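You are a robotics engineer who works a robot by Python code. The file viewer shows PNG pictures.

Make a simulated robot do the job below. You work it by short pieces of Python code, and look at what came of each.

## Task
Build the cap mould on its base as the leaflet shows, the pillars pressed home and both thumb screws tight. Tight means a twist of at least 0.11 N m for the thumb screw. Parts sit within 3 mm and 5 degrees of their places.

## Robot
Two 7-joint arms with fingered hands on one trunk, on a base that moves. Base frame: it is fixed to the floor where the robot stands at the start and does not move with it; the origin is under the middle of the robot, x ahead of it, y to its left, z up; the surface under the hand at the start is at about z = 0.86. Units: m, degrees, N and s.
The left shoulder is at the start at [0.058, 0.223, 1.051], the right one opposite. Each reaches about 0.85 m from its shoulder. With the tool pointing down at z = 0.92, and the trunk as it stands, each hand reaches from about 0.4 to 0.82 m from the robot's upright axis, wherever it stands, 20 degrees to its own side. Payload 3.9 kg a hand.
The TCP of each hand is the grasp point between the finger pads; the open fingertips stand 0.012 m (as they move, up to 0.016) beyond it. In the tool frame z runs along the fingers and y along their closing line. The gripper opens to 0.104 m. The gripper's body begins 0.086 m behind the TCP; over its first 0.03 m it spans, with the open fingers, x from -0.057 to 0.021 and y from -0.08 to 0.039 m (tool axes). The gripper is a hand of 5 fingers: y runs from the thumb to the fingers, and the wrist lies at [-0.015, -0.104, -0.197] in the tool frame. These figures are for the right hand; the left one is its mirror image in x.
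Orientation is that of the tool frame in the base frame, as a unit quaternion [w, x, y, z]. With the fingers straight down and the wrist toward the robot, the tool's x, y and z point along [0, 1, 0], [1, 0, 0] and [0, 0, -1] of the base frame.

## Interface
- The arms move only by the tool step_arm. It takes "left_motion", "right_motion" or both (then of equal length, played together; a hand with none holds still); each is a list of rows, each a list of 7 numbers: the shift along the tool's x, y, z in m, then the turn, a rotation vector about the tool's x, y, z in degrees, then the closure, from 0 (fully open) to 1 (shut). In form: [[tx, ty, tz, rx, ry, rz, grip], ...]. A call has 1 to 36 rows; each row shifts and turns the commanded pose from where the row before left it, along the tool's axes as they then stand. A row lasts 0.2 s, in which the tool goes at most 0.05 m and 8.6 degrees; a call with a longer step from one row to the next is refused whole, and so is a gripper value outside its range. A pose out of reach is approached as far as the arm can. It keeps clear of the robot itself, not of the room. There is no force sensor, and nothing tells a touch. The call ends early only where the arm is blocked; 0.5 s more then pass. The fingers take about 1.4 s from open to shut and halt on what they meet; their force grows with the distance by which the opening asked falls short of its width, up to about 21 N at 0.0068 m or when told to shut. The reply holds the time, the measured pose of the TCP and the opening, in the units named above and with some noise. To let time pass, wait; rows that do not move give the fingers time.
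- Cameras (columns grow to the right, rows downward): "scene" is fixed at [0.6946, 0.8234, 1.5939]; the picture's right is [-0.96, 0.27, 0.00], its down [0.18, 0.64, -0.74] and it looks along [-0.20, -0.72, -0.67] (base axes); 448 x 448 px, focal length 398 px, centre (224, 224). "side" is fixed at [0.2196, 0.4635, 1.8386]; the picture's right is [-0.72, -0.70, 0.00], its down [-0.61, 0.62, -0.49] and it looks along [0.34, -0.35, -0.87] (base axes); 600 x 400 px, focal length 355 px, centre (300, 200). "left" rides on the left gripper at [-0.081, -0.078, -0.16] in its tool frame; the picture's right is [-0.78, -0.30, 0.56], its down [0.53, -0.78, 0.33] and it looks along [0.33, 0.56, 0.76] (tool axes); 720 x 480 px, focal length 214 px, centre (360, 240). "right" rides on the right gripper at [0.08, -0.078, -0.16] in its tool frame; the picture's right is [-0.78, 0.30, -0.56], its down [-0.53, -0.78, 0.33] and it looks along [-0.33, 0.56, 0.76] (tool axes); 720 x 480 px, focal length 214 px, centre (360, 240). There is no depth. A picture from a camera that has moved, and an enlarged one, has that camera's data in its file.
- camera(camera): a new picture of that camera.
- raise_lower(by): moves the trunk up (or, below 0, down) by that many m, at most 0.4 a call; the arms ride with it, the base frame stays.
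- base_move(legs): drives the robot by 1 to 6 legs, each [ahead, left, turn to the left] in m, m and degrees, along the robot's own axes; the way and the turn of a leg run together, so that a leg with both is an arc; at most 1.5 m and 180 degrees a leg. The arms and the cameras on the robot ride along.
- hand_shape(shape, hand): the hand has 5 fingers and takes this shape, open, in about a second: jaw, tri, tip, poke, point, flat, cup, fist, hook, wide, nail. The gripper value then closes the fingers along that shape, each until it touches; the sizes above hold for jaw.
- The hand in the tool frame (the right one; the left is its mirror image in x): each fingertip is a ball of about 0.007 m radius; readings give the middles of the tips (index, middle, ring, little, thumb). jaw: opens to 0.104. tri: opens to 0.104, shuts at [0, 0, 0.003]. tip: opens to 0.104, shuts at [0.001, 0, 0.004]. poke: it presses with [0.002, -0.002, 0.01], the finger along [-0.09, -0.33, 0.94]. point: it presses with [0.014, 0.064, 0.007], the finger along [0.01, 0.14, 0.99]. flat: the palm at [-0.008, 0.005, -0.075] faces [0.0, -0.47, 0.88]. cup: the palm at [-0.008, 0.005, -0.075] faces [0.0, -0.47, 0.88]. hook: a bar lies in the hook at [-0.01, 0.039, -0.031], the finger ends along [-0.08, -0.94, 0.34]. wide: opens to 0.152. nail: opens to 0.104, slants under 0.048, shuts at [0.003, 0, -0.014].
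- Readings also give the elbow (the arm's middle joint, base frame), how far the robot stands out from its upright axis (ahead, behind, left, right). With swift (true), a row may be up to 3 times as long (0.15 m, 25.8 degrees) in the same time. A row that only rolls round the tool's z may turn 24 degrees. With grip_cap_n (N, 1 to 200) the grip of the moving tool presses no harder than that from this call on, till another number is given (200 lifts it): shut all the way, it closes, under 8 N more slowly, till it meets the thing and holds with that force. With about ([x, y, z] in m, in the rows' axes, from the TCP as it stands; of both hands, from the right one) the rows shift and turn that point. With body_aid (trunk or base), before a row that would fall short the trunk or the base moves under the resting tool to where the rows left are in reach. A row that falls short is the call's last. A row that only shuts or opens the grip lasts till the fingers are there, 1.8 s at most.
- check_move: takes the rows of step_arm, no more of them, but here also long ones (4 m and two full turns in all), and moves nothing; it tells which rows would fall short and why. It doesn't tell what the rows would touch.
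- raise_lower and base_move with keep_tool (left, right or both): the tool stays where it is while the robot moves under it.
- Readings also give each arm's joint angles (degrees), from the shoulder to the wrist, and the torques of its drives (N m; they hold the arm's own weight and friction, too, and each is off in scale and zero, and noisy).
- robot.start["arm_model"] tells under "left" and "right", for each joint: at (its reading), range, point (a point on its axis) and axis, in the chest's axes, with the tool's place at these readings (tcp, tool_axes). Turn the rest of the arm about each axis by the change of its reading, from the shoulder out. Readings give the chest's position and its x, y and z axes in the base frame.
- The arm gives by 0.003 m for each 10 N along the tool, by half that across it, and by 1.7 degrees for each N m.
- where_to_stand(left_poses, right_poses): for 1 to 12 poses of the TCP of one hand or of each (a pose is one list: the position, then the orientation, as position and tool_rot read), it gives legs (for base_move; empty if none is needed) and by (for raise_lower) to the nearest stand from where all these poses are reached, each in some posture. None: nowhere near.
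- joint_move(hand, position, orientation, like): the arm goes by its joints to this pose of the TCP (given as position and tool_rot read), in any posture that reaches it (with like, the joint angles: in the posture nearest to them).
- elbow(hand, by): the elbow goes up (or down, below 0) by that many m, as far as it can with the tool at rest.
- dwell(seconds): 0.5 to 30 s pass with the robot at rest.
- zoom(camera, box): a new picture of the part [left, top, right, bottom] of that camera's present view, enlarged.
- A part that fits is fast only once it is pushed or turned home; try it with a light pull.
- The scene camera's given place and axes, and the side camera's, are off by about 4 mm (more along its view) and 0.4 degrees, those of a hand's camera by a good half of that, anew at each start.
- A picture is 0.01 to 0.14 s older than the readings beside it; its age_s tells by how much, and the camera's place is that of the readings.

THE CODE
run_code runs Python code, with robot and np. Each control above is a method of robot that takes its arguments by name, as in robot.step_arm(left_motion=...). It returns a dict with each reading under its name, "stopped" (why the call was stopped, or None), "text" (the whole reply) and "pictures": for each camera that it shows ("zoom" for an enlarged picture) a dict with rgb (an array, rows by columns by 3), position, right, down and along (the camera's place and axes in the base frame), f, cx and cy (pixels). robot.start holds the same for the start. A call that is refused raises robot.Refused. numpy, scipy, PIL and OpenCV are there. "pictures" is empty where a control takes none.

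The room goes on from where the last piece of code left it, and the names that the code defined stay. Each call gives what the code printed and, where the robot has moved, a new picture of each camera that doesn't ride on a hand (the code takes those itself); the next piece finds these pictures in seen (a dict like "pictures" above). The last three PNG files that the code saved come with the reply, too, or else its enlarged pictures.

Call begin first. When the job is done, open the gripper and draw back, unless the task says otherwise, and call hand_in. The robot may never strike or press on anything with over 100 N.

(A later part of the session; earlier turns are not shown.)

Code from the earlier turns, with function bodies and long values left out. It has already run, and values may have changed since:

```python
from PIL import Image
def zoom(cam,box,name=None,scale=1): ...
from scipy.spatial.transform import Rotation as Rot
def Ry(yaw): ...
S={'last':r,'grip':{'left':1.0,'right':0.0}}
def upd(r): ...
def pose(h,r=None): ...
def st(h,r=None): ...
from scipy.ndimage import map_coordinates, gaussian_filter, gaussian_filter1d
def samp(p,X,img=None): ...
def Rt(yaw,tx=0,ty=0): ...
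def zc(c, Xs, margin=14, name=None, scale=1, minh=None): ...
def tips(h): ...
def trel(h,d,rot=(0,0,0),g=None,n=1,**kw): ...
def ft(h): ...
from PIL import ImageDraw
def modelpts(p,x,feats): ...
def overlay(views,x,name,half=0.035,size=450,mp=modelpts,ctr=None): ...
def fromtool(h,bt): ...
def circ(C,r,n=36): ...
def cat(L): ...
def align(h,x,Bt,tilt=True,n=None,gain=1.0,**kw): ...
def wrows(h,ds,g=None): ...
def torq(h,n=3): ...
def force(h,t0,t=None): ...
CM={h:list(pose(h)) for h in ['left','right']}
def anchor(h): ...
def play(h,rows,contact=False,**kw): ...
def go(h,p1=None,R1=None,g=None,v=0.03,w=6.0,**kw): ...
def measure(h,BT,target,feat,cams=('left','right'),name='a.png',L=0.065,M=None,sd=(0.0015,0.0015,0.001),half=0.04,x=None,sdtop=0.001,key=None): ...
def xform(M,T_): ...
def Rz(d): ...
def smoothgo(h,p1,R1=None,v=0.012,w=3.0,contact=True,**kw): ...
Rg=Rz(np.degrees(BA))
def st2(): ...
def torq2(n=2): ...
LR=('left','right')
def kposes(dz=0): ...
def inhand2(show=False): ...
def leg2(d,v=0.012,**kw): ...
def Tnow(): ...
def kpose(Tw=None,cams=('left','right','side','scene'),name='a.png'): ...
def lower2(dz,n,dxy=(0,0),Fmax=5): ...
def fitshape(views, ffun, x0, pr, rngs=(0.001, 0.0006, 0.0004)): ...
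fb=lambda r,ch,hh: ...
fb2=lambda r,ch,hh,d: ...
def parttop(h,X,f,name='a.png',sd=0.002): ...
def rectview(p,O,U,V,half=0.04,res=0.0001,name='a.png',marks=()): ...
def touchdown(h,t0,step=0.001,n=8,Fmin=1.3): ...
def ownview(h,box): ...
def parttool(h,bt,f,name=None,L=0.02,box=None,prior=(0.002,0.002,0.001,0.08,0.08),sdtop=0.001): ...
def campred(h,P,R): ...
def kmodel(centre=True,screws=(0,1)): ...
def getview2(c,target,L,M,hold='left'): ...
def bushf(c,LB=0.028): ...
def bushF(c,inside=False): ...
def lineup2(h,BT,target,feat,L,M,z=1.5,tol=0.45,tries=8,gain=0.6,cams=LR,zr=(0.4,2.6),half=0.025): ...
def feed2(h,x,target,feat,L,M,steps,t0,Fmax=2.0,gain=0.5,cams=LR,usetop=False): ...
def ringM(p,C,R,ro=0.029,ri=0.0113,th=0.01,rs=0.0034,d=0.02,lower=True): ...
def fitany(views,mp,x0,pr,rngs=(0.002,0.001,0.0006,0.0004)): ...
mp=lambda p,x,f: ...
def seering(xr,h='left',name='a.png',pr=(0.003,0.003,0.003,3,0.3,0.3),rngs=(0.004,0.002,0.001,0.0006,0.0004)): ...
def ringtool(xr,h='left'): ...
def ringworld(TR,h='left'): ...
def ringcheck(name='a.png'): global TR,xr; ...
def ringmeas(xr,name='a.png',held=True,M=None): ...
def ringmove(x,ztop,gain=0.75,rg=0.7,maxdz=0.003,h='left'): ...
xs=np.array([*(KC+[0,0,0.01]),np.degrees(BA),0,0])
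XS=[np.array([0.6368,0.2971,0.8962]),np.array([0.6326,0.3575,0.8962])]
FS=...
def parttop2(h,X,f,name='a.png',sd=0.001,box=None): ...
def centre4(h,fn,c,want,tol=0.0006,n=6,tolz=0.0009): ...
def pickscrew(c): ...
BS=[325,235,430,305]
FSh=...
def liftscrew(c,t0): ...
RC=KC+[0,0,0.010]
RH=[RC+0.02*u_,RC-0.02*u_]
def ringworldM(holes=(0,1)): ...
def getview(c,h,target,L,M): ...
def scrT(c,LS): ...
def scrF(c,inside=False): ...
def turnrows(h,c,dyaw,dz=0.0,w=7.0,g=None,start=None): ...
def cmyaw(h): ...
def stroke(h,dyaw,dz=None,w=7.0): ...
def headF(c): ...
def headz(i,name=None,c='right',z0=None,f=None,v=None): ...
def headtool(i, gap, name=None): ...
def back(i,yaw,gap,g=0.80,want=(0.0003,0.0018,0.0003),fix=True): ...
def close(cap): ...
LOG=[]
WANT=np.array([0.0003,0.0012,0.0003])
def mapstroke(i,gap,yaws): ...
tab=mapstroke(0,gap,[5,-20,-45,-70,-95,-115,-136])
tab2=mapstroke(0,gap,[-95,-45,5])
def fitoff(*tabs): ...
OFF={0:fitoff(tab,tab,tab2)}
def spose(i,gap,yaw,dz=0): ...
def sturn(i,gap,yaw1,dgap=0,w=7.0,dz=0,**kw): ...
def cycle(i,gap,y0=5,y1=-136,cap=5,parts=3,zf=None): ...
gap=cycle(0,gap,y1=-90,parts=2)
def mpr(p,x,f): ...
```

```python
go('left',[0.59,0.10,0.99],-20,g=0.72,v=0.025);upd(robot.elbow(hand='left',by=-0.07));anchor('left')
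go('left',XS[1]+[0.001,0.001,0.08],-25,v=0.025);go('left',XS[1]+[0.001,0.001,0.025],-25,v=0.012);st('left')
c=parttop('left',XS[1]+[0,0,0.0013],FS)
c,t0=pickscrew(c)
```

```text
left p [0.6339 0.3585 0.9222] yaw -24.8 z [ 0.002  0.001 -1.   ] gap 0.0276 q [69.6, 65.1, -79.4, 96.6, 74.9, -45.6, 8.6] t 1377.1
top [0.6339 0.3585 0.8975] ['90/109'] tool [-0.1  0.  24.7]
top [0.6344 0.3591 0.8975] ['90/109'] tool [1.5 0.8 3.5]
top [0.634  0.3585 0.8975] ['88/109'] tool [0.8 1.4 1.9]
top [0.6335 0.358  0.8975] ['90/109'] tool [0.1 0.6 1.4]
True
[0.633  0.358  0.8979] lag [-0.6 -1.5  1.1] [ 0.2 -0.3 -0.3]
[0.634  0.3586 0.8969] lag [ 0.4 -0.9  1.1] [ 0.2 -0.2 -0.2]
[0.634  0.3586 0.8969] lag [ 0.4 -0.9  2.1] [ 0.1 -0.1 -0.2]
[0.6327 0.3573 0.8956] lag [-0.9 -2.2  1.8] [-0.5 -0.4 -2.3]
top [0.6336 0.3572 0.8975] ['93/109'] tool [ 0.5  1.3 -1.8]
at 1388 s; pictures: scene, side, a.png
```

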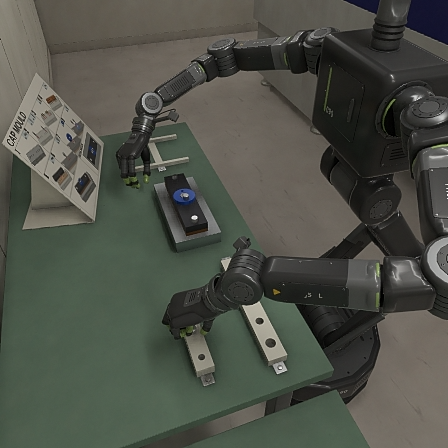

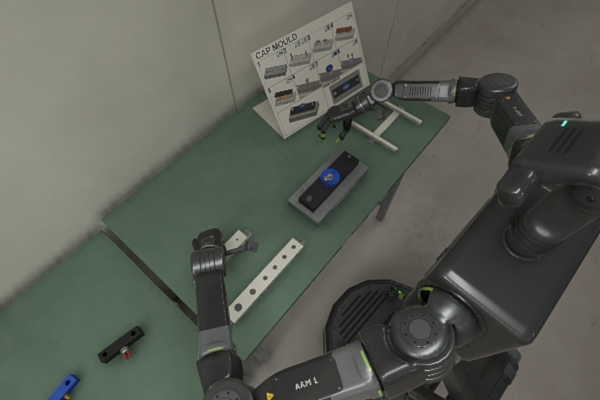

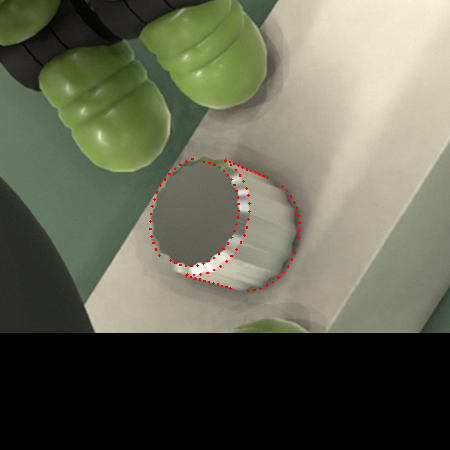

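```python
play('left',wrows('left',[[0,0,0.0006]]),contact=True);print(force('left',t0,torq('left',1)).round(1))
bt=liftscrew(c,t0)
```

```text
[ 0.2 -0.3 -0.3]
gaps [0.0089, 0.0092, 0.0092]
gap 0.0092 [[-8.4, 11.6, 3.6], [9.1, 8.3, 3.7], [0.2, -13.5, 2.8]] t 1392.3
in tool [-0.02  2.07 -0.03] axis [ 0.013  0.058 -0.998] ['69/78'] px [257.  281.7] gap 0.0092 t 1392.3
[0.634  0.3594 0.9034] [ 0.8 -0.4 -0.3]
in tool [-0.18  2.06 -0.13] axis [ 0.028  0.081 -0.996] ['64/78'] px [257.6 281. ] gap 0.0092 t 1393.8
gap 0.0092 [[-8.4, 11.6, 3.6], [9.1, 8.3, 3.7], [0.2, -13.5, 2.8]] t 1393.8
[0.6326 0.3581 0.9063] [ 0.7 -0.5 -0.7]
in tool [-0.47  1.76 -0.69] axis [ 0.023  0.082 -0.996] ['64/78'] px [257.7 281.1] gap 0.0092 t 1395.1
gap 0.0092 [[-8.4, 11.6, 3.6], [9.1, 8.3, 3.7], [0.2, -13.5, 2.8]] t 1395.1
[0.6327 0.3575 0.9111] [ 0.5 -0.3 -0.3]
in tool [-0.47  1.67 -0.79] axis [ 0.026  0.068 -0.997] ['67/78'] px [257.6 281.6] gap 0.0092 t 1396.5
gap 0.0092 [[-8.4, 11.6, 3.6], [9.1, 8.3, 3.7], [0.2, -13.5, 2.8]] t 1396.5
[0.6335 0.3592 0.9151] [ 0.3 -0.1 -0.1]
in tool [-0.38  1.7  -0.58] axis [ 0.028  0.061 -0.998] ['69/78'] px [257.8 282. ] gap 0.0092 t 1397.9
gap 0.0092 [[-8.4, 11.6, 3.6], [9.1, 8.3, 3.7], [0.2, -13.5, 2.8]] t 1397.9
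[0.6337 0.3591 0.92  ] [ 0.8 -0.4 -0.7]
in tool [-0.28  1.77 -0.4 ] axis [ 0.025  0.052 -0.998] ['67/78'] px [257.8 282.2] gap 0.0092 t 1399.3
gap 0.0092 [[-8.4, 11.6, 3.6], [9.1, 8.3, 3.7], [0.2, -13.5, 2.8]] t 1399.3
at 1399 s; pictures: scene, side, b.png, a.png
```

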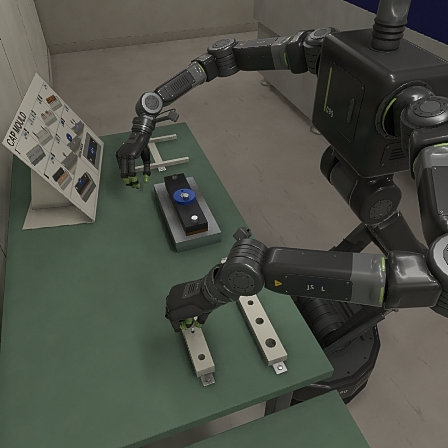

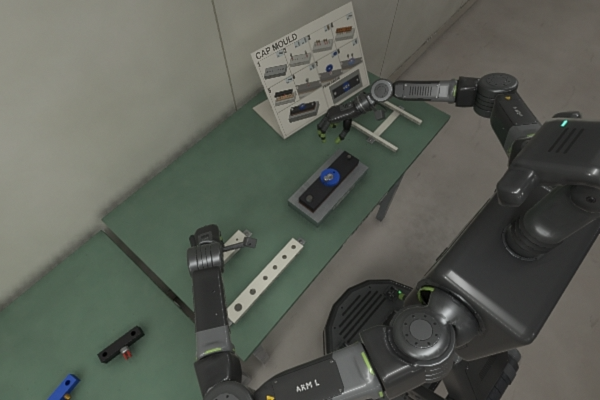

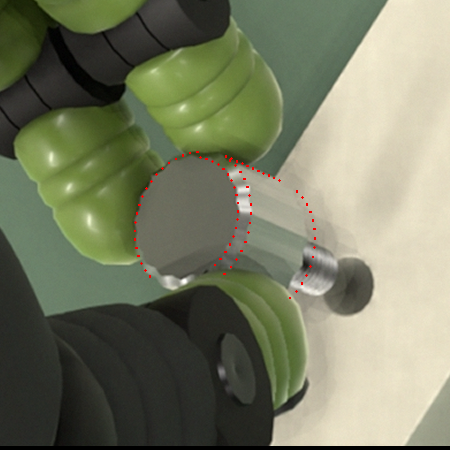

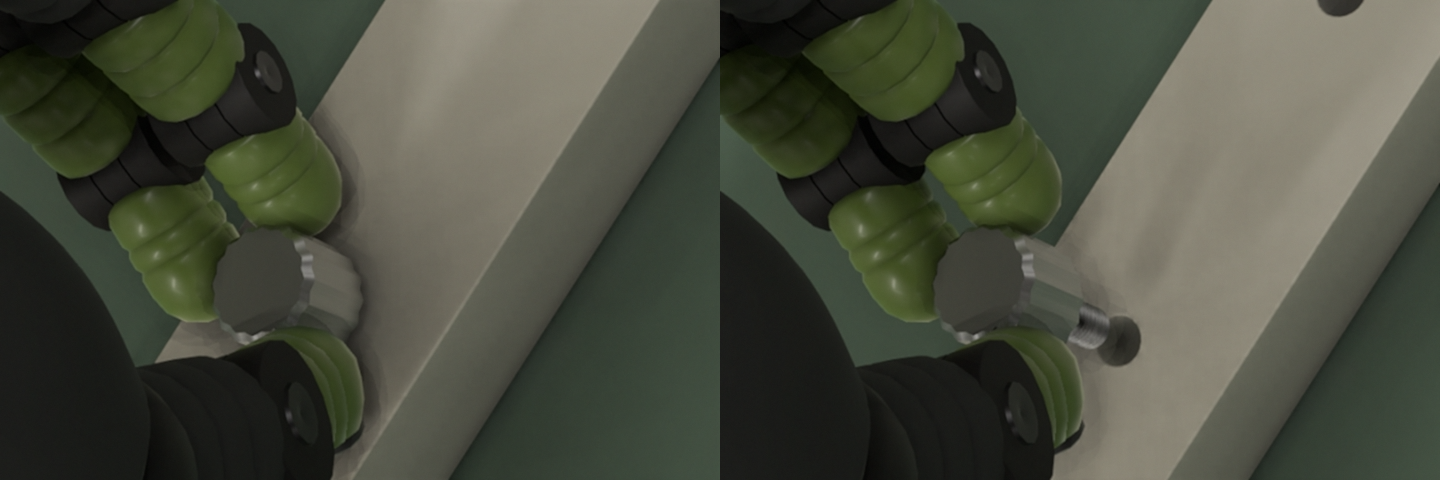

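```python
go('right',[0.68,-0.18,0.915],Rt(45,20,0),v=0.01)
anchor('left');smoothgo('left',CM['left'][0]+[-0.01,-0.02,0.075],v=0.015,contact=False);bt,v1=parttool('left',bt,FSh,None,box=BS,L=-0.014)
R1=Ry(-20);P1=RH[1]+[0.002,0,0.037]-R1@bt[0]
smoothgo('left',[P1[0],P1[1],0.995],R1,v=0.02,contact=False);smoothgo('left',P1,R1,v=0.008,contact=False);bt,v1=parttool('left',bt,FSh,None,box=BS,L=-0.014);st2()
MRW=ringworldM((1,));S['boxes']=[((RH[0],Rg),[-0.009,-0.009,0.001],[0.009,0.009,0.016])]
x=fromtool('left',bt);x[:3]-=[0.002,0,0.03];x[3:]=0
x,BT=measure('left',None,RH[1],scrF,cams=LR,sd=(0.0015,0.0015,0.001),sdtop=0.0015,L=0.03,half=0.025,M=MRW,name=None,x=x)
overlay(S['views'],x,'a.png',0.025,700,ctr=RH[1]+[0,0,0.018])
```

```text
in tool [-0.04  2.1   0.11] axis [ 0.001  0.08  -0.997] ['64/78'] px [257.7 281.6] gap 0.0092 t 1402.4
in tool [-0.02  2.19  0.26] axis [-0.009  0.072 -0.997] ['59/78'] px [258.  281.3] gap 0.0092 t 1410.9
left [ 0.5693 -0.046   0.974 ] lag [-1.1 -0.1  0.8] [-0.1 -0.  -0.1] gap 0.0092 q [79, 11, -86, 101, 44, -81, 70]
right [ 0.6798 -0.1799  0.9156] lag [-0.   0.1  0.6] [ 0.  -0.  -0.1] gap 0.0306 q [69, 52, -82, 76, 123, -39, -41]
chest [0.0946, 0.038, 1.2166] t 1410.9
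off [-1.87 -0.04  7.59] tilt [ 1.3 -1. ] ['74/98', '73/94'] [[-1.0, 0.4, -0.2], [-0.0, 0.1, -0.2]] ['256/356 45/51', '380/618 123/136'] in tool [-0.8 -0.3 30.6]
at 1411 s; pictures: scene, side, a.png
```

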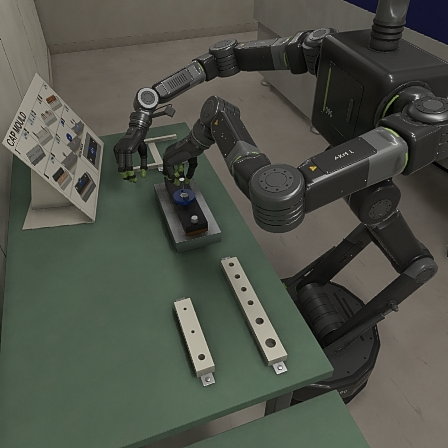

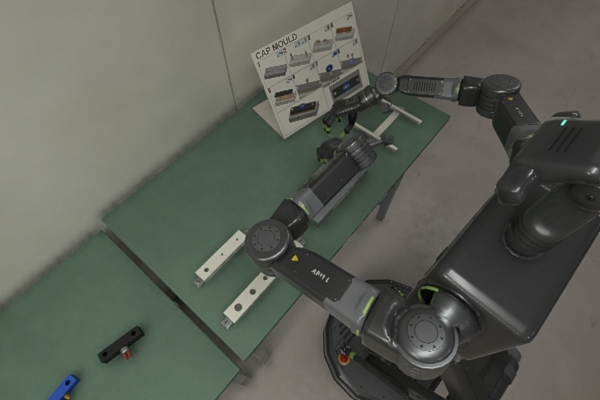

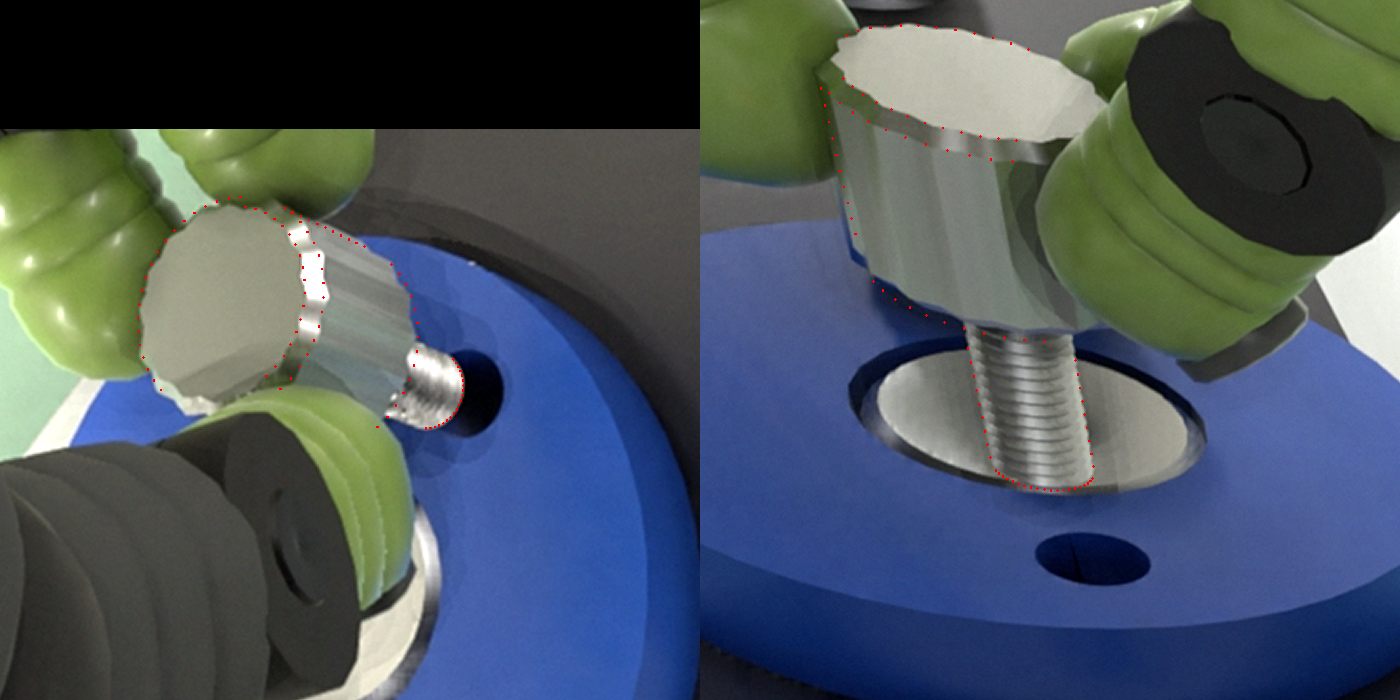

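```python
xa=x.copy();xa[3:]*=0.8;align('left',xa,RH[1]+[0,0,0.0035],contact=True)
x,BT,ok=lineup2('left',BT,RH[1],scrF,0.03,MRW,z=1.3,tol=0.35);print(ok)
overlay(S['views'],x,'b.png',0.025,700,ctr=RH[1]+[0,0,0.016])
if ok:
    t0=torq('left',2)
    x,BT=feed2('left',x,RH[1],scrF,0.03,MRW,[0.001,0.001,0.001,0.0015,0.002,0.002,0.002,0.0015,0.001,0.001,0.001,0.001,0.001],t0,Fmax=1.3,gain=0.3)
```

```text
off [-0.69 -0.34  3.85] tilt [ 0.4 -0.5] ['78/98', '79/94'] [[-2.1, -1.5, -0.3], [0.0, 0.1, -0.3]] ['290/354 40/48', '369/618 109/136'] in tool [-1.3 -0.9 29.9]
   cmd [ 0.41  0.2  -1.53] lag [ 0.8 -0.2  0.1]
off [-0.21 -0.05  1.66] tilt [ 0.4 -0.5] ['79/98', '79/94'] [[-0.9, -1.6, 0.4], [-0.1, 0.2, -0.2]] ['289/359 39/49', '370/618 104/136'] in tool [-1.8 -2.4 30.2]
True
off [-0.77  0.54  0.26] tilt [ 0.4 -0.5] ['80/98', '76/94'] [[-1.1, -2.0, -0.6], [0.0, 0.1, -0.2]] ['278/347 36/43', '377/618 96/136'] in tool [-1.7 -1.6 28.8]
    F [ 0.   0.1 -0. ] gap 0.0092
off [-0.62  0.04 -0.38] tilt [1.  0.1] ['63/78', '45/56'] [[-1.7, 0.1, -0.6], [0.0, 0.2, -0.2]] ['278/339 29/36', '371/618 96/136'] in tool [-0.3 -0.8 29.4]
    F [-0.  -0.1 -0.1] gap 0.0092
off [-0.25  0.33 -1.57] tilt [ 1.  -0.2] ['64/78', '47/56'] [[-1.0, -0.7, 0.0], [0.0, 0.1, -0.2]] ['283/355 37/49', '357/618 85/136'] in tool [-2.1 -0.5 30.2]
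    F [-0.2  0.2  0.1] gap 0.0092
off [ 1.56  0.45 -3.05] tilt [-0.9 -0.2] ['59/78', '48/56'] [[-0.8, -0.2, 0.7], [0.0, 0.2, -0.2]] ['268/344 31/42', '355/616 92/136'] in tool [-1.2  1.  29.3]
    F [ 0.7 -0.8 -1.1] gap 0.0092
off [ 0.91 -0.19 -4.91] tilt [-1.3 -0.1] ['55/78', '43/56'] [[-2.8, -0.7, -0.4], [0.0, 0.2, -0.2]] ['277/330 25/31', '339/591 74/136'] in tool [-0.5  0.  29.4]
    F [ 0.5 -0.5 -0.8] gap 0.0092
off [-0.27  0.14 -6.71] tilt [-0.9  0.1] ['57/78', '38/56'] [[-1.5, -0.5, -0.3], [-0.1, 0.5, 0.4]] ['277/318 17/23', '339/558 47/136'] in tool [-0.1 -0.6 28.1]
    F [-0.3  0.2  0.4] gap 0.0092
off [-0.49  0.44 -8.54] tilt [0.9 0.2] ['62/78', '44/56'] [[-2.2, -0.9, 0.5], [-0.0, 0.3, 0.1]] ['284/330 18/30', '337/560 42/136'] in tool [-1.3 -1.4 29.3]
    F [-0.1  0.1  0.1] gap 0.0092
off [  1.16   0.98 -10.06] tilt [-1.1 -0.3] ['58/78', '48/56'] [[-0.7, 0.9, -0.0], [0.0, 0.2, -0.1]] ['275/323 15/25', '321/553 63/136'] in tool [ 0.4 -0.1 28.5]
    F [-0.2  0.2  0.2] gap 0.0092
off [  1.22  -0.12 -12.17] tilt [-2.  -0.2] ['62/78', '44/56'] [[-1.6, 0.1, 0.9], [0.0, 0.3, -0.0]] ['279/324 20/26', '329/549 65/136'] in tool [-1.  -0.2 29.2]
    F [-0.3 -0.   1.4] gap 0.0092
off [  1.09  -0.04 -12.24] tilt [-1.8 -0.2] ['63/78', '41/56'] [[-1.5, -0.0, -0.4], [-0.0, 0.3, -0.0]] ['279/327 20/29', '330/551 55/136'] in tool [-1.4  0.7 30.1]
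    F [-1.4 -1.4 -2.1] gap 0.0076
at 1424 s; pictures: scene, side, b.png, a.png
```

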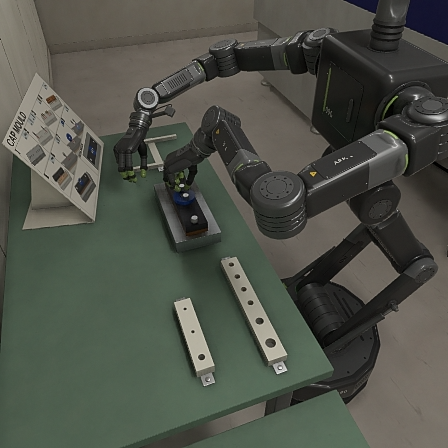

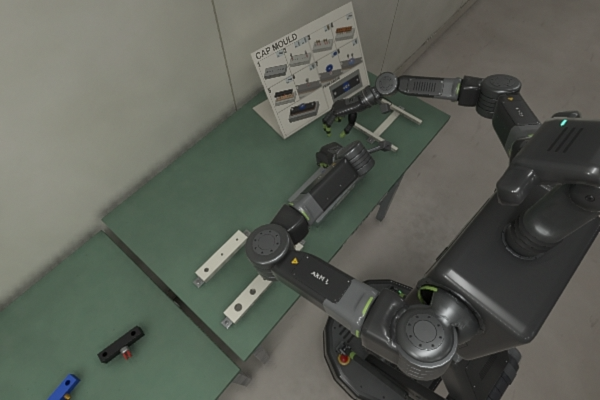

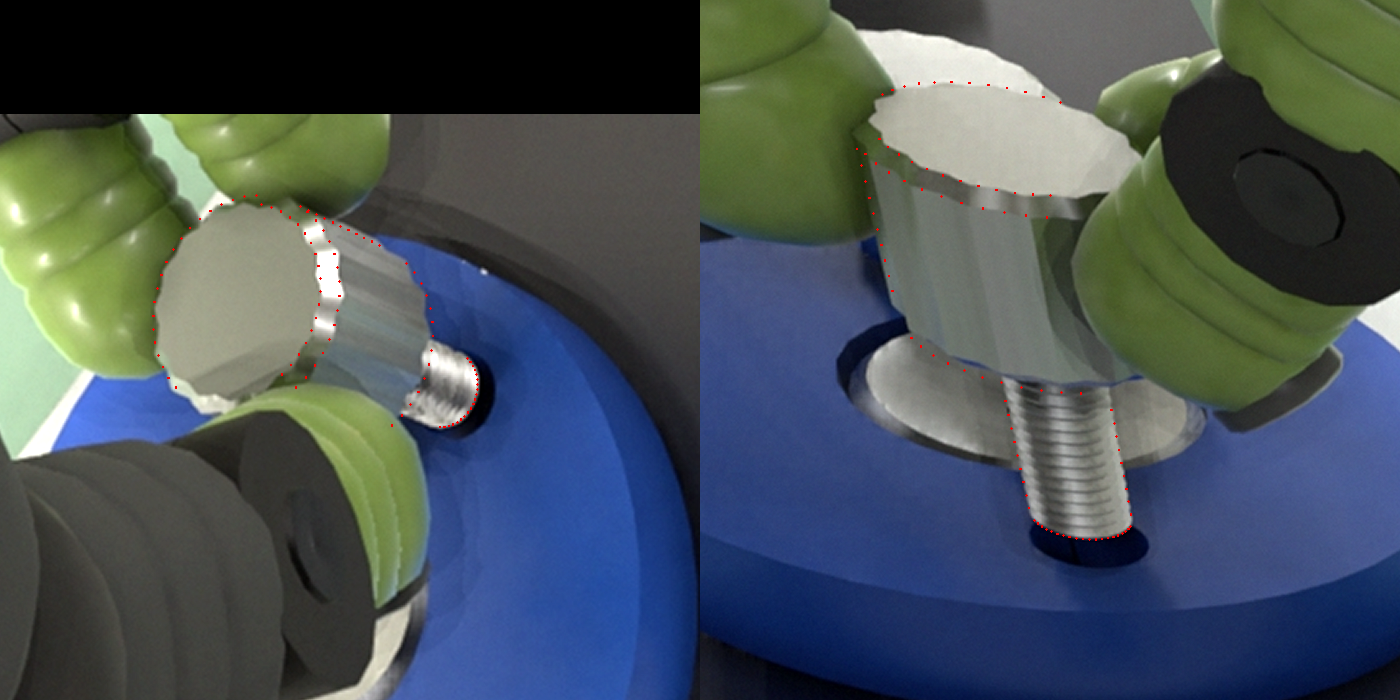

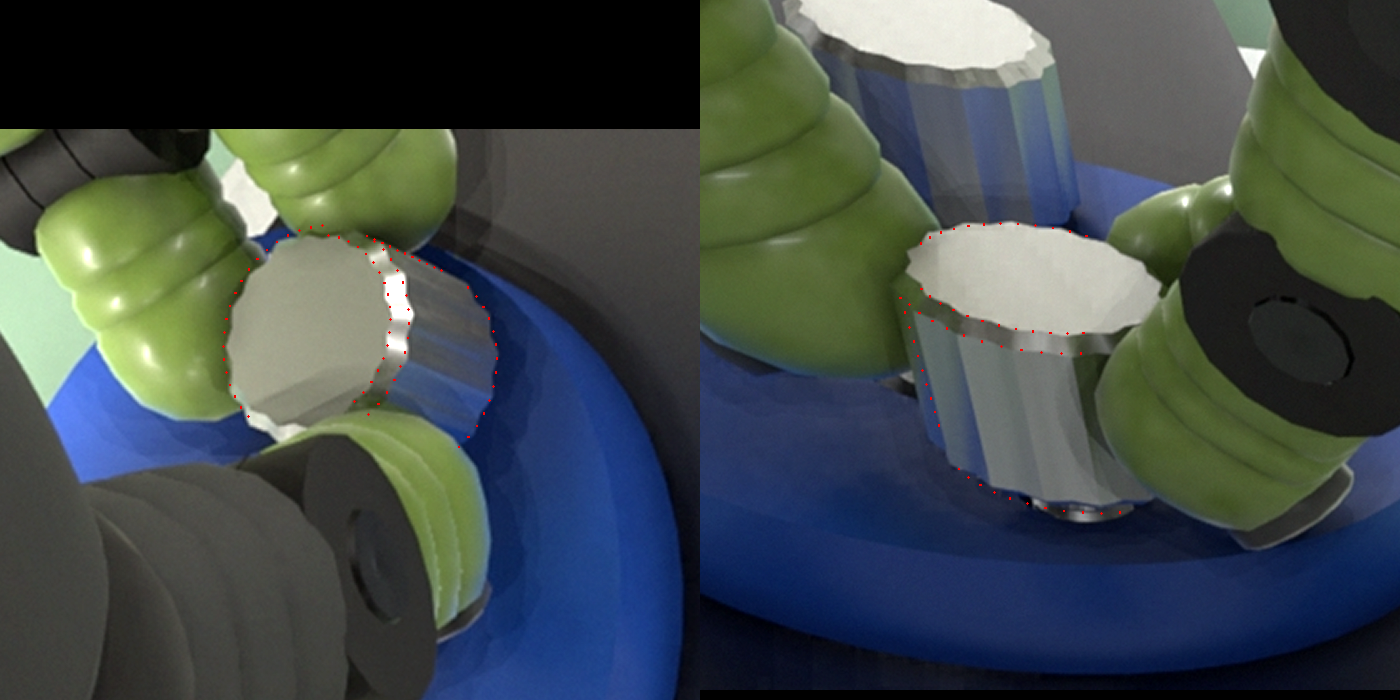

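```python
P,R=pose('left')
pr_=zc('right',[P+R@np.array([0,a,b]) for a in(-0.055,0.055) for b in(0.015,-0.05)],margin=3,name='b.png',scale=1.5)
rectview(pr_,P,R[:,1],R[:,2],half=0.05,res=0.000125,marks=tips('left')[[0,4]],name='a.png')
pd=zc('scene',[P+np.array([a,b,0]) for a in(-0.055,0.055) for b in(0.05,-0.05)],margin=3,name='c.png',scale=1.7)
```

```text
at 1424 s; pictures: b.png, a.png, c.png
```

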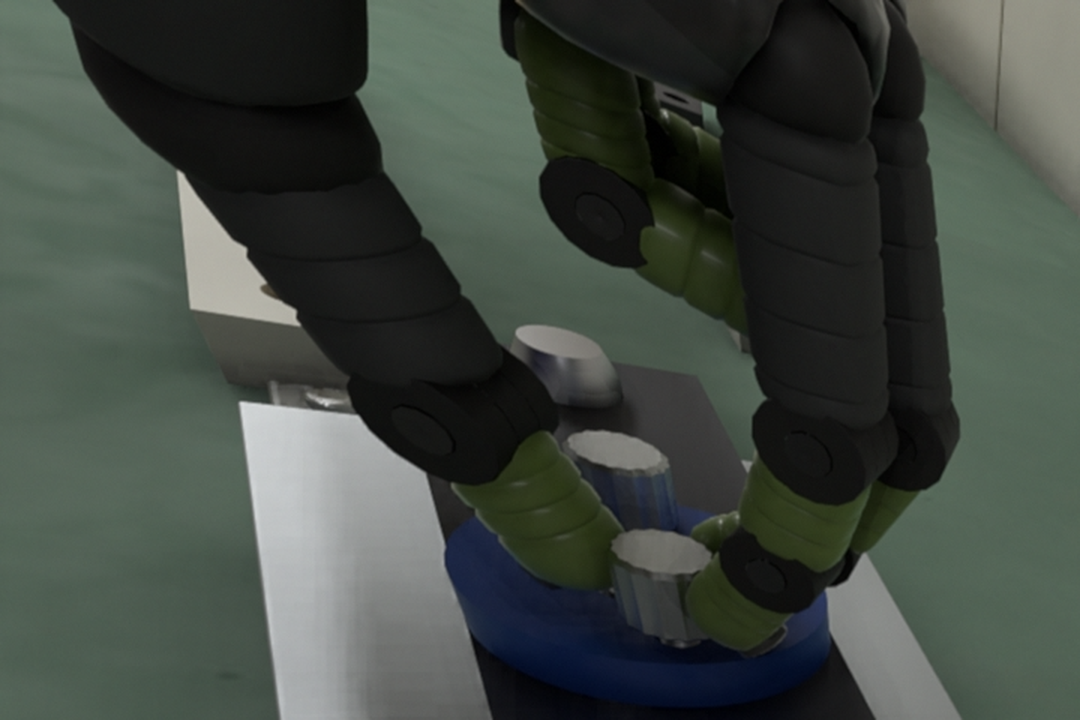

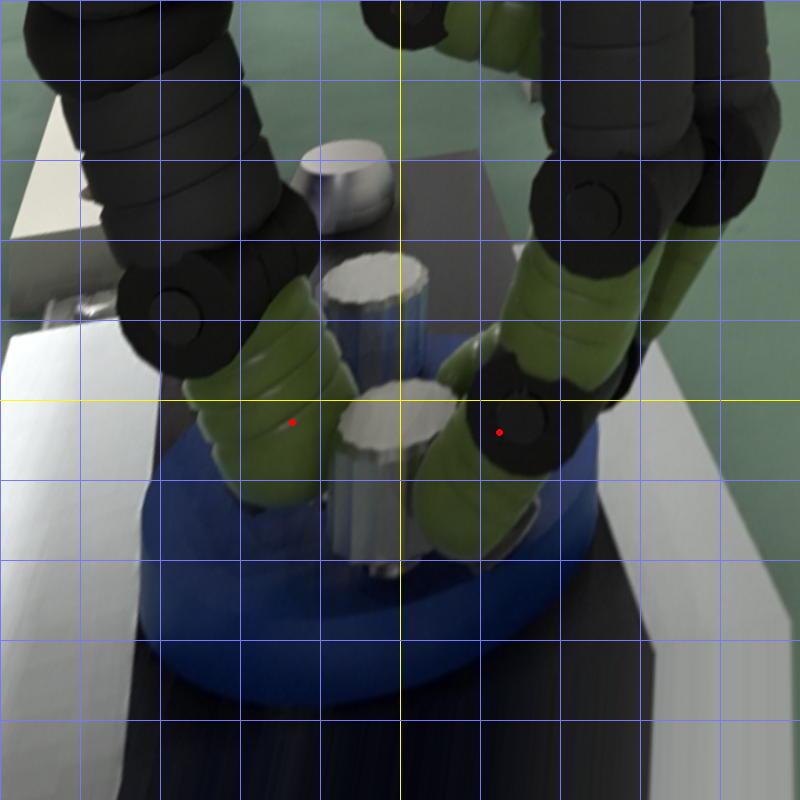

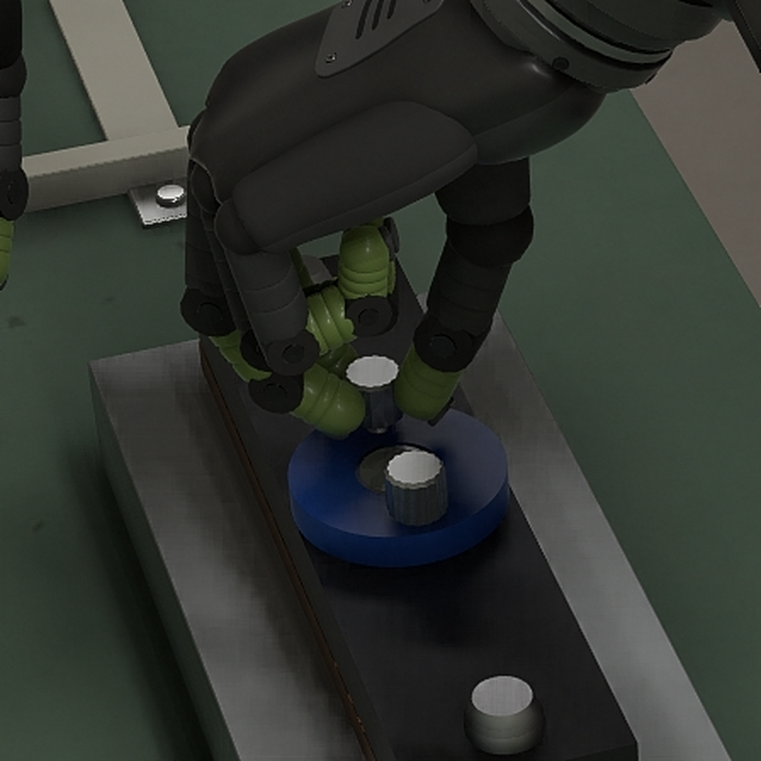

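```python
def reoff(i,gap,d=None):
    if d is None:d=CM['left'][0]-spose(i,gap,cmyaw('left'))[0]
    for k in range(3):OFF[i][k][-1]+=d[k]
OFF[1]=[c.copy() for c in OFF[0]];gap=3.4;reoff(1,gap)
def upback(i,gap,y0,lift=0.009):
    trel('left',[0,0,0],g=0.80,contact=True)
    if lift:play('left',wrows('left',[[0,0,lift/3]]*3),contact=True)
    sturn(i,gap,y0,w=8,dz=lift)
    hz=headz(i,'a.png');gap=hz[0];print('gap',hz[:2])
    if lift:
        go('left',*spose(i,gap,y0,0.002),v=0.003,contact=True)
    return gap
def recentre(i,gap,tol=0.0008):
    for k in range(4):
        e,R,v=headtool(i,gap);d=R@(e-WANT)
        if np.linalg.norm(d)<tol or k==3:break
        play('left',wrows('left',[np.clip(0.7*d,-0.002,0.002)]),contact=True)
    print('  head in tool',(e*1e3).round(1),end=' ');reoff(i,gap)
def cycle(i,gap,y0=5,y1=-136,cap=5,parts=3,lift=0.009):
    recentre(i,gap);close(cap);ys=np.linspace(y0,y1,parts+1)
    for a,b in zip(ys[:-1],ys[1:]):
        sturn(i,gap,b,dgap=(b-a)/360);gap+=(b-a)/360;LOG.append((i,gap,round(b),torq('left',2),np.array(S['last']['left_joint angles']),cap))
    print('lag',((pose('left')[0]-CM['left'][0])*1e3).round(1),end=' ');ft('left')
    return upback(i,gap,y0,lift)
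sturn(1,gap,-90,dgap=-0.2);zc('scene',[RC+np.array([a,b,0.02]) for a in(-0.05,0.05) for b in(0.05,-0.05)],margin=3,name='b.png',scale=1.5)
sturn(1,gap-0.2,-136,dgap=-0.12);st2()
gap=upback(1,gap-0.32,5)
for k in range(2):gap=cycle(1,gap)
```

```text
left [ 0.5724 -0.0487  0.9528] lag [ 0.7 -1.2 -0.4] [-0.2 -0.2 -0.2] gap 0.0068 q [78, 0, -78, 53, 110, -88, -85]
right [ 0.6799 -0.1802  0.9155] lag [ 0.1 -0.2  0.5] [ 0.  -0.  -0.1] gap 0.0306 q [69, 52, -82, 76, 123, -39, -41]
chest [0.0947, 0.0357, 1.2186] t 1428.4
gap (np.float64(3.3), np.float64(53.9))
  head in tool [0.6 1.6 0.5] lag [-0.2  1.2 -0.4] gap 0.0098 [[-8.1, 9.5, 3.4], [9.0, 8.8, 3.2], [1.0, -14.1, 3.4]] t 1449.6
gap (np.float64(3.0), np.float64(53.5))
  head in tool [-0.1  1.7  0.5] lag [-0.  -0.  -0.4] gap 0.0065 [[-8.8, 8.9, 3.7], [9.1, 7.7, 4.0], [-1.3, -13.7, 3.6]] t 1470.5
gap (np.float64(2.55), np.float64(53.3))
at 1479 s; pictures: scene, side, b.png, a.png
```

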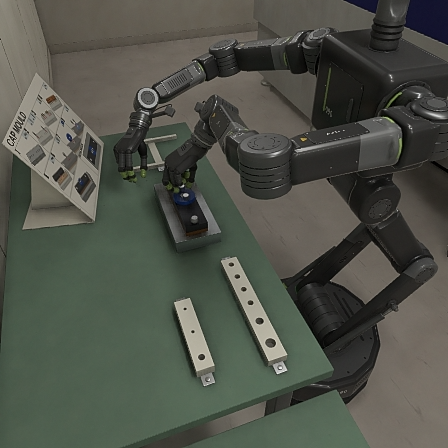

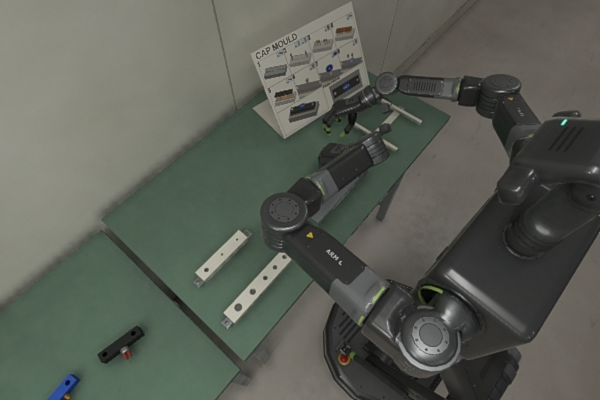

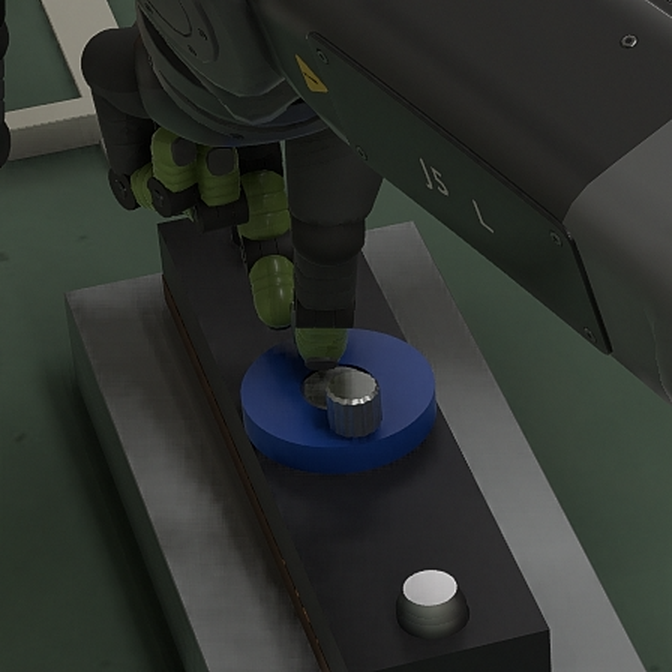

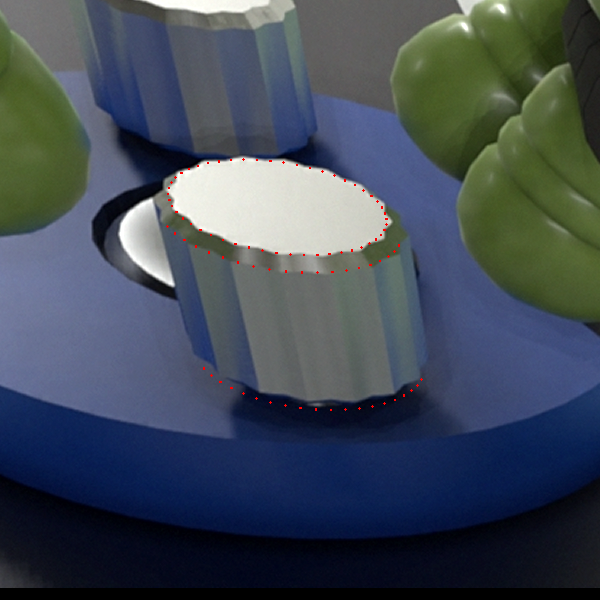

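```python
for k in range(7):
    g_=gap;gap=cycle(1,gap)
    if g_-gap<0.25 or gap<0.15:break
st2()
```

```text
head in tool [0.3 0.9 0.8] lag [-0.1  0.9  0.4] gap 0.004 [[-10.7, 8.3, 5.4], [9.8, 8.6, 4.3], [0.3, -13.8, 3.6]] t 1491.6
gap (np.float64(2.2), np.float64(52.3))
  head in tool [0.1 1.2 0.7] lag [0.6 0.7 0. ] gap 0.0053 [[-10.5, 8.7, 4.2], [9.2, 10.0, 4.3], [-0.4, -12.8, 3.7]] t 1512.2
gap (np.float64(1.75), np.float64(54.0))
  head in tool [0.7 1.2 0.1] lag [-1.2  2.2  1.7] gap 0.0047 [[-8.8, 9.0, 5.2], [9.3, 9.4, 3.7], [0.9, -13.6, 3.4]] t 1532.9
gap (np.float64(1.4), np.float64(53.2))
  head in tool [0.4 0.9 0. ] lag [-1.4  1.7  0.9] gap 0.0078 [[-8.8, 9.5, 4.5], [9.1, 8.2, 4.1], [-0.2, -13.7, 2.9]] t 1554.2
gap (np.float64(1.05), np.float64(57.1))
  head in tool [0.2 1.1 0.5] lag [-0.7  0.4  2.6] gap 0.0073 [[-8.9, 8.8, 4.0], [9.5, 8.9, 4.1], [0.2, -14.4, 2.6]] t 1576.7
gap (np.float64(0.65), np.float64(55.0))
  head in tool [-0.3  0.8  0.1] lag [-1.1  0.6  1.7] gap 0.0045 [[-10.3, 8.1, 5.0], [9.2, 7.5, 4.2], [0.5, -14.2, 2.2]] t 1597.3
gap (np.float64(0.25), np.float64(56.0))
  head in tool [-0.7  0.8 -0.2] lag [-0.8  0.1  2.8] gap 0.0079 [[-8.8, 9.2, 4.3], [9.5, 8.3, 4.4], [-0.1, -14.0, 2.8]] t 1619.4
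gap (np.float64(-0.05), np.float64(57.8))
left [ 0.5714 -0.0456  0.9511] lag [-1.8  1.3  3. ] [0.2 0.  0.3] gap 0.0198 q [93, 0, -110, 94, 54, -79, 108]
right [ 0.6798 -0.18    0.9155] lag [-0.  -0.   0.5] [ 0.  -0.  -0.1] gap 0.0306 q [66, 50, -82, 73, 125, -38, -45]
chest [0.0923, 0.0372, 1.2434] t 1627.6
at 1628 s; pictures: scene, side, a.png
```

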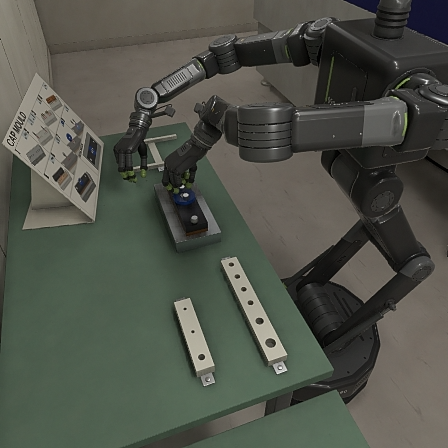

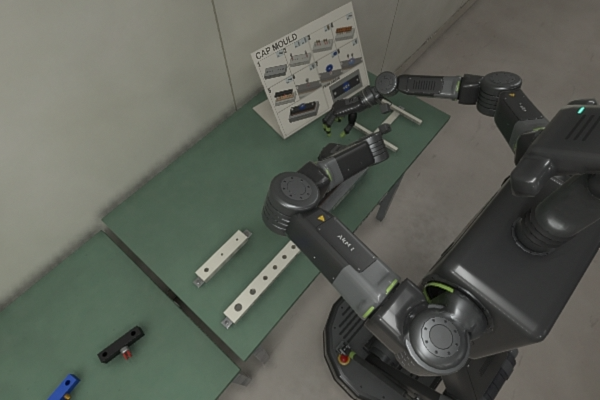

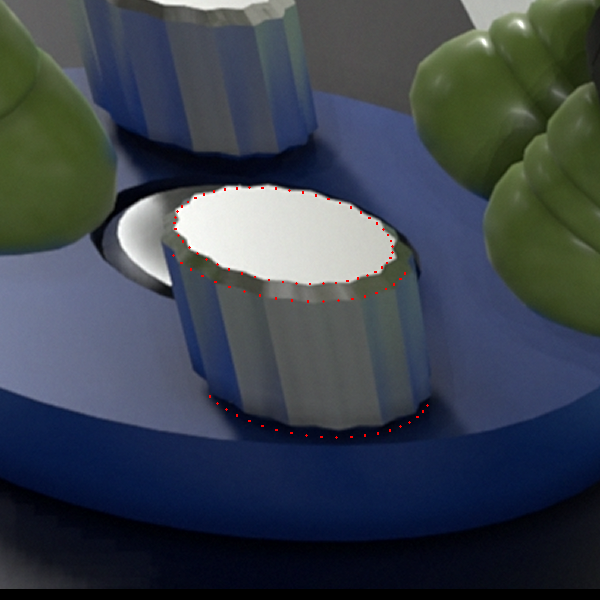

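```python
smoothgo('left',CM['left'][0]+[0,0,0.025],v=0.008);anchor('left')
upd(robot.raise_lower(by=-0.035,keep_tool='both'));upd(robot.elbow(hand='left',by=-0.08));anchor('left');anchor('right');st2()
def polar(v,C,rs=np.arange(0.005,0.0095,0.00004),n=720):
    th=np.linspace(0,2*np.pi,n,endpoint=False);U=np.stack([np.cos(th),np.sin(th),0*th],1)
    return th,rs,samp(v,C+U[:,None]*rs[None,:,None])
def knurl(v,i,gap,name=None,N=None):
    C=RH[i]+[0,0,0.014+gap*1e-3];th,rs,I=polar(v,C)
    D=-gaussian_filter1d(gaussian_filter1d(I,1.0,axis=0,mode='wrap'),3,axis=1,order=1,mode='nearest');m=(rs>0.006)&(rs<0.0078)
    W=np.clip(D[:,m],0,None)**4;r=(W*rs[m]).sum(1)/(W.sum(1)+1e-12);ok=D[:,m].max(1)>0.25*np.percentile(D[:,m].max(1),80)
    rr=r-gaussian_filter1d(r,25,mode='wrap')
    if name:
        im=Image.fromarray(np.clip(I.T*1.2,0,255).astype(np.uint8)).resize((1440,452)).convert('RGB');d=ImageDraw.Draw(im)
        for k in range(len(th)):
            if ok[k]:d.point((2*k,(r[k]-rs[0])/0.00004*4),fill=(255,0,0))
        im.save(name)
    return th,np.clip(rr,-0.0004,0.0004),ok
v=getview('right','left',RH[1],0.02,MRW)
for i,g_ in((1,-0.05),(0,0.45)):
    th,rr,ok=knurl(v,i,g_,'a.png' if i else 'b.png');print([(N,round(abs((rr*ok*np.exp(1j*N*th)).sum())/ok.sum()*2e3,3)) for N in range(12,22)])
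```

```text
left [ 0.5724 -0.0471  0.9764] lag [0. 0. 0.] [0. 0. 0.] gap 0.0198 q [86, 3, -90, 96, 48, -96, 96]
right [ 0.6802 -0.1812  0.9144] lag [0. 0. 0.] [0. 0. 0.] gap 0.0306 q [71, 53, -83, 77, 123, -39, -39]
chest [0.0971, 0.0375, 1.2027] t 1631.4
[(12, np.float64(0.012)), (13, np.float64(0.002)), (14, np.float64(0.004)), (15, np.float64(0.052)), (16, np.float64(0.142)), (17, np.float64(0.038)), (18, np.float64(0.013)), (19, np.float64(0.02)), (20, np.float64(0.015)), (21, np.float64(0.02))]
[(12, np.float64(0.008)), (13, np.float64(0.01)), (14, np.float64(0.039)), (15, np.float64(0.076)), (16, np.float64(0.088)), (17, np.float64(0.073)), (18, np.float64(0.025)), (19, np.float64(0.022)), (20, np.float64(0.016)), (21, np.float64(0.016))]
at 1631 s; pictures: scene, side, a.png, b.png
```

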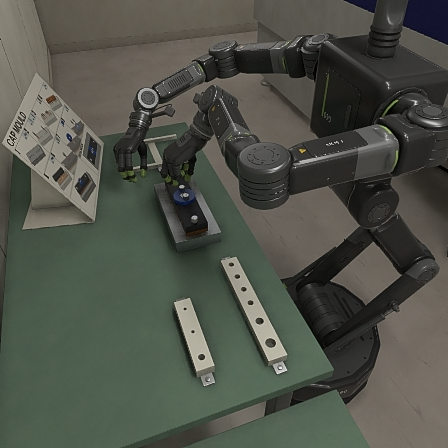

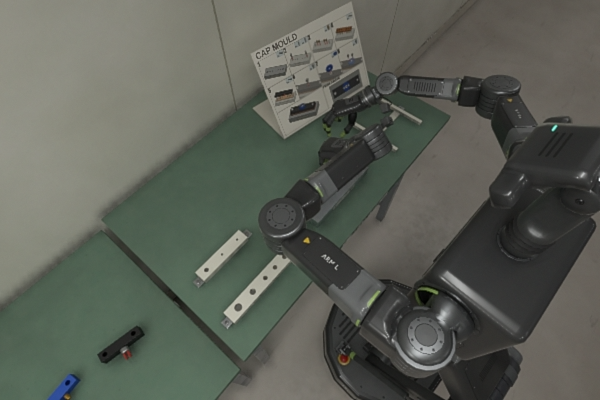

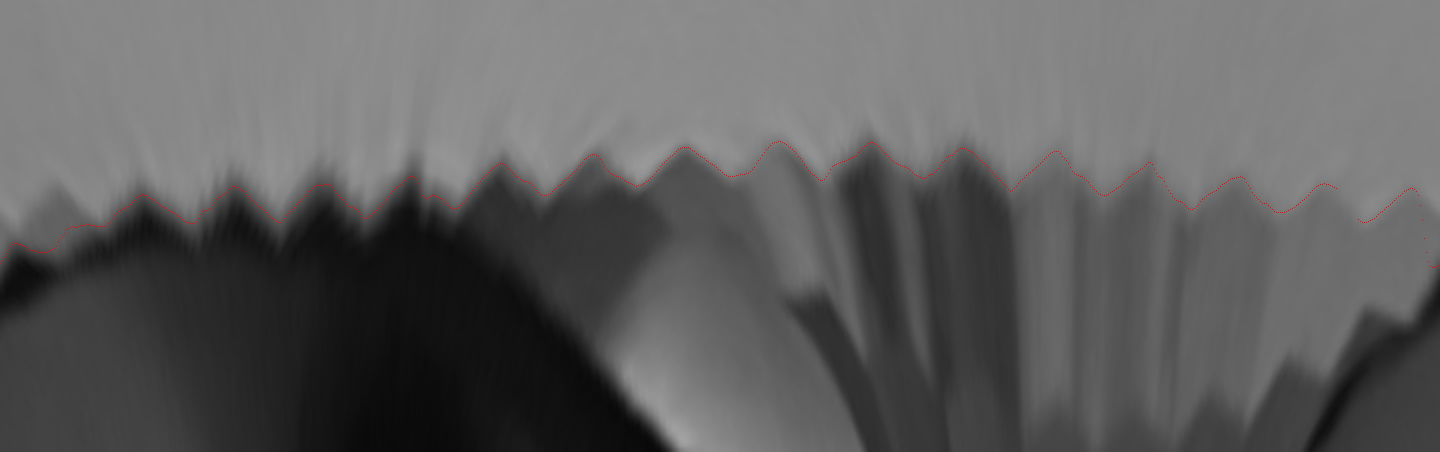

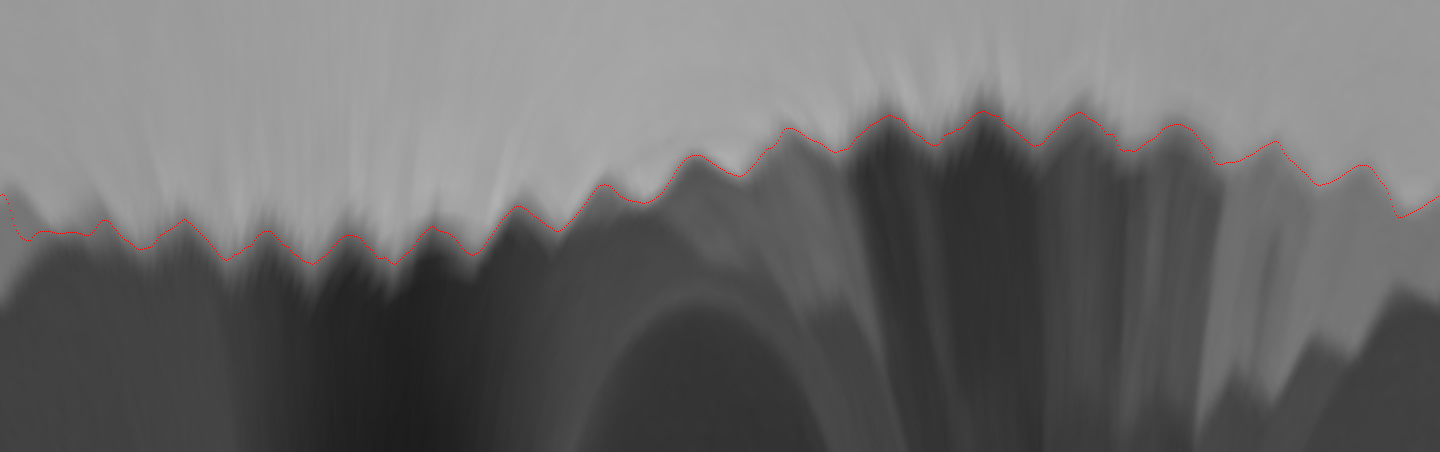

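```python
def phase(v,i,gap,sgn=-1,arc=None):
    C=RH[i]+[0,0,0.014+gap*1e-3]
    for it in range(3):
        th,rs,I=polar(v,C,np.arange(0.0052,0.0086,0.00004),360)
        D=gaussian_filter1d(I,3,axis=1,order=1,mode='nearest');D=np.abs(D) if sgn==0 else sgn*D
        m=(rs>(0.0057 if it==0 else 0.0062))&(rs<(0.008 if it==0 else 0.0074));W=np.clip(D[:,m],0,None)**4;r=(W*rs[m]).sum(1)/(W.sum(1)+1e-12)
        w=np.clip(D[:,m].max(1)/np.percentile(D[:,m].max(1),60),0,1)**2
        if arc is not None:w=w*(np.cos(th-np.radians(arc[0]))>np.cos(np.radians(arc[1])))
        A=np.stack([np.ones_like(th),np.cos(th),np.sin(th),np.cos(16*th),np.sin(16*th)],1);w2=w.copy()
        for k in range(6):
            c=np.linalg.solve(A.T@(A*w2[:,None])+np.diag([5,0.1,0.1,0,0]),A.T@((r-0.0068)*w2));e=r-0.0068-A@c;w2=w/(1+(e/0.00012)**2)
        C=C+[c[1],c[2],0]
    return round(np.degrees(np.arctan2(c[4],c[3]))/16%22.5,1),round(np.hypot(c[3],c[4])*1e3,2),((C-RH[i])[:2]*1e3).round(2).tolist()
def ph(i,gap):
    return phase(getview('right','left',RH[i],0.02,MRW),i,gap)
print(ph(1,-0.05),ph(0,0.45))
OFF[1][2][-1]=0;gap=-0.05
sturn(1,gap,15,dz=0.022);go('left',*spose(1,gap,15,0.006),v=0.004,contact=True);recentre(1,gap+4);go('left',*spose(1,gap,15,0.001),v=0.002,contact=True);recentre(1,gap);print();print(ph(1,gap))
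def tsteps(i,gap,yaws,n=3):
    for y in yaws:
        sturn(i,gap,y,w=5);t=torq('left',n);TL.append((i,y,t,np.array(S['last']['left_joint angles']),S.get('cap')))
        print(y,ph(i,gap),t[4:].round(2),end=' ');ft('left')
TL=[];S['cap']=5;close(5);print(ph(1,gap));tsteps(1,gap,[5,-5,-15,-25,-35])
zoom('left',BS,'a.png');
```

```text
(np.float64(3.3), np.float64(0.16), [0.23, 0.11]) (np.float64(10.0), np.float64(0.16), [0.17, 0.63])
  head in tool [-0.2  0.9  0.8]   head in tool [-0.3  1.4  0.7] 
(np.float64(3.3), np.float64(0.16), [0.06, 0.46])
(np.float64(0.2), np.float64(0.17), [0.06, 0.54])
5 (np.float64(13.2), np.float64(0.16), [0.1, 0.72]) [-0.2   0.24 -0.06] gap 0.0041 [[-10.3, 9.6, 5.0], [8.9, 7.8, 4.2], [-0.2, -15.1, 3.5]] t 1639.8
-5 (np.float64(3.7), np.float64(0.18), [0.08, 1.36]) [-0.18  0.7   0.02] gap 0.0041 [[-10.3, 9.6, 5.0], [8.9, 7.8, 4.2], [-0.2, -15.1, 3.5]] t 1642.3
-15 (np.float64(16.2), np.float64(0.17), [0.23, 0.61]) [-0.37  0.8   0.05] gap 0.0044 [[-10.2, 8.2, 4.9], [8.9, 7.8, 4.2], [-0.2, -15.1, 3.5]] t 1644.8
-25 (np.float64(9.9), np.float64(0.17), [0.27, 0.24]) [-0.11  0.9   0.06] gap 0.0044 [[-10.9, 8.8, 4.8], [8.9, 7.8, 4.2], [-1.4, -13.6, 3.3]] t 1647.2
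-35 (np.float64(0.5), np.float64(0.17), [0.25, 0.81]) [-0.16  0.96  0.05] gap 0.0044 [[-9.1, 8.2, 5.3], [8.9, 7.8, 4.2], [-1.4, -13.6, 3.3]] t 1649.6
at 1650 s; pictures: scene, side, a.png
```

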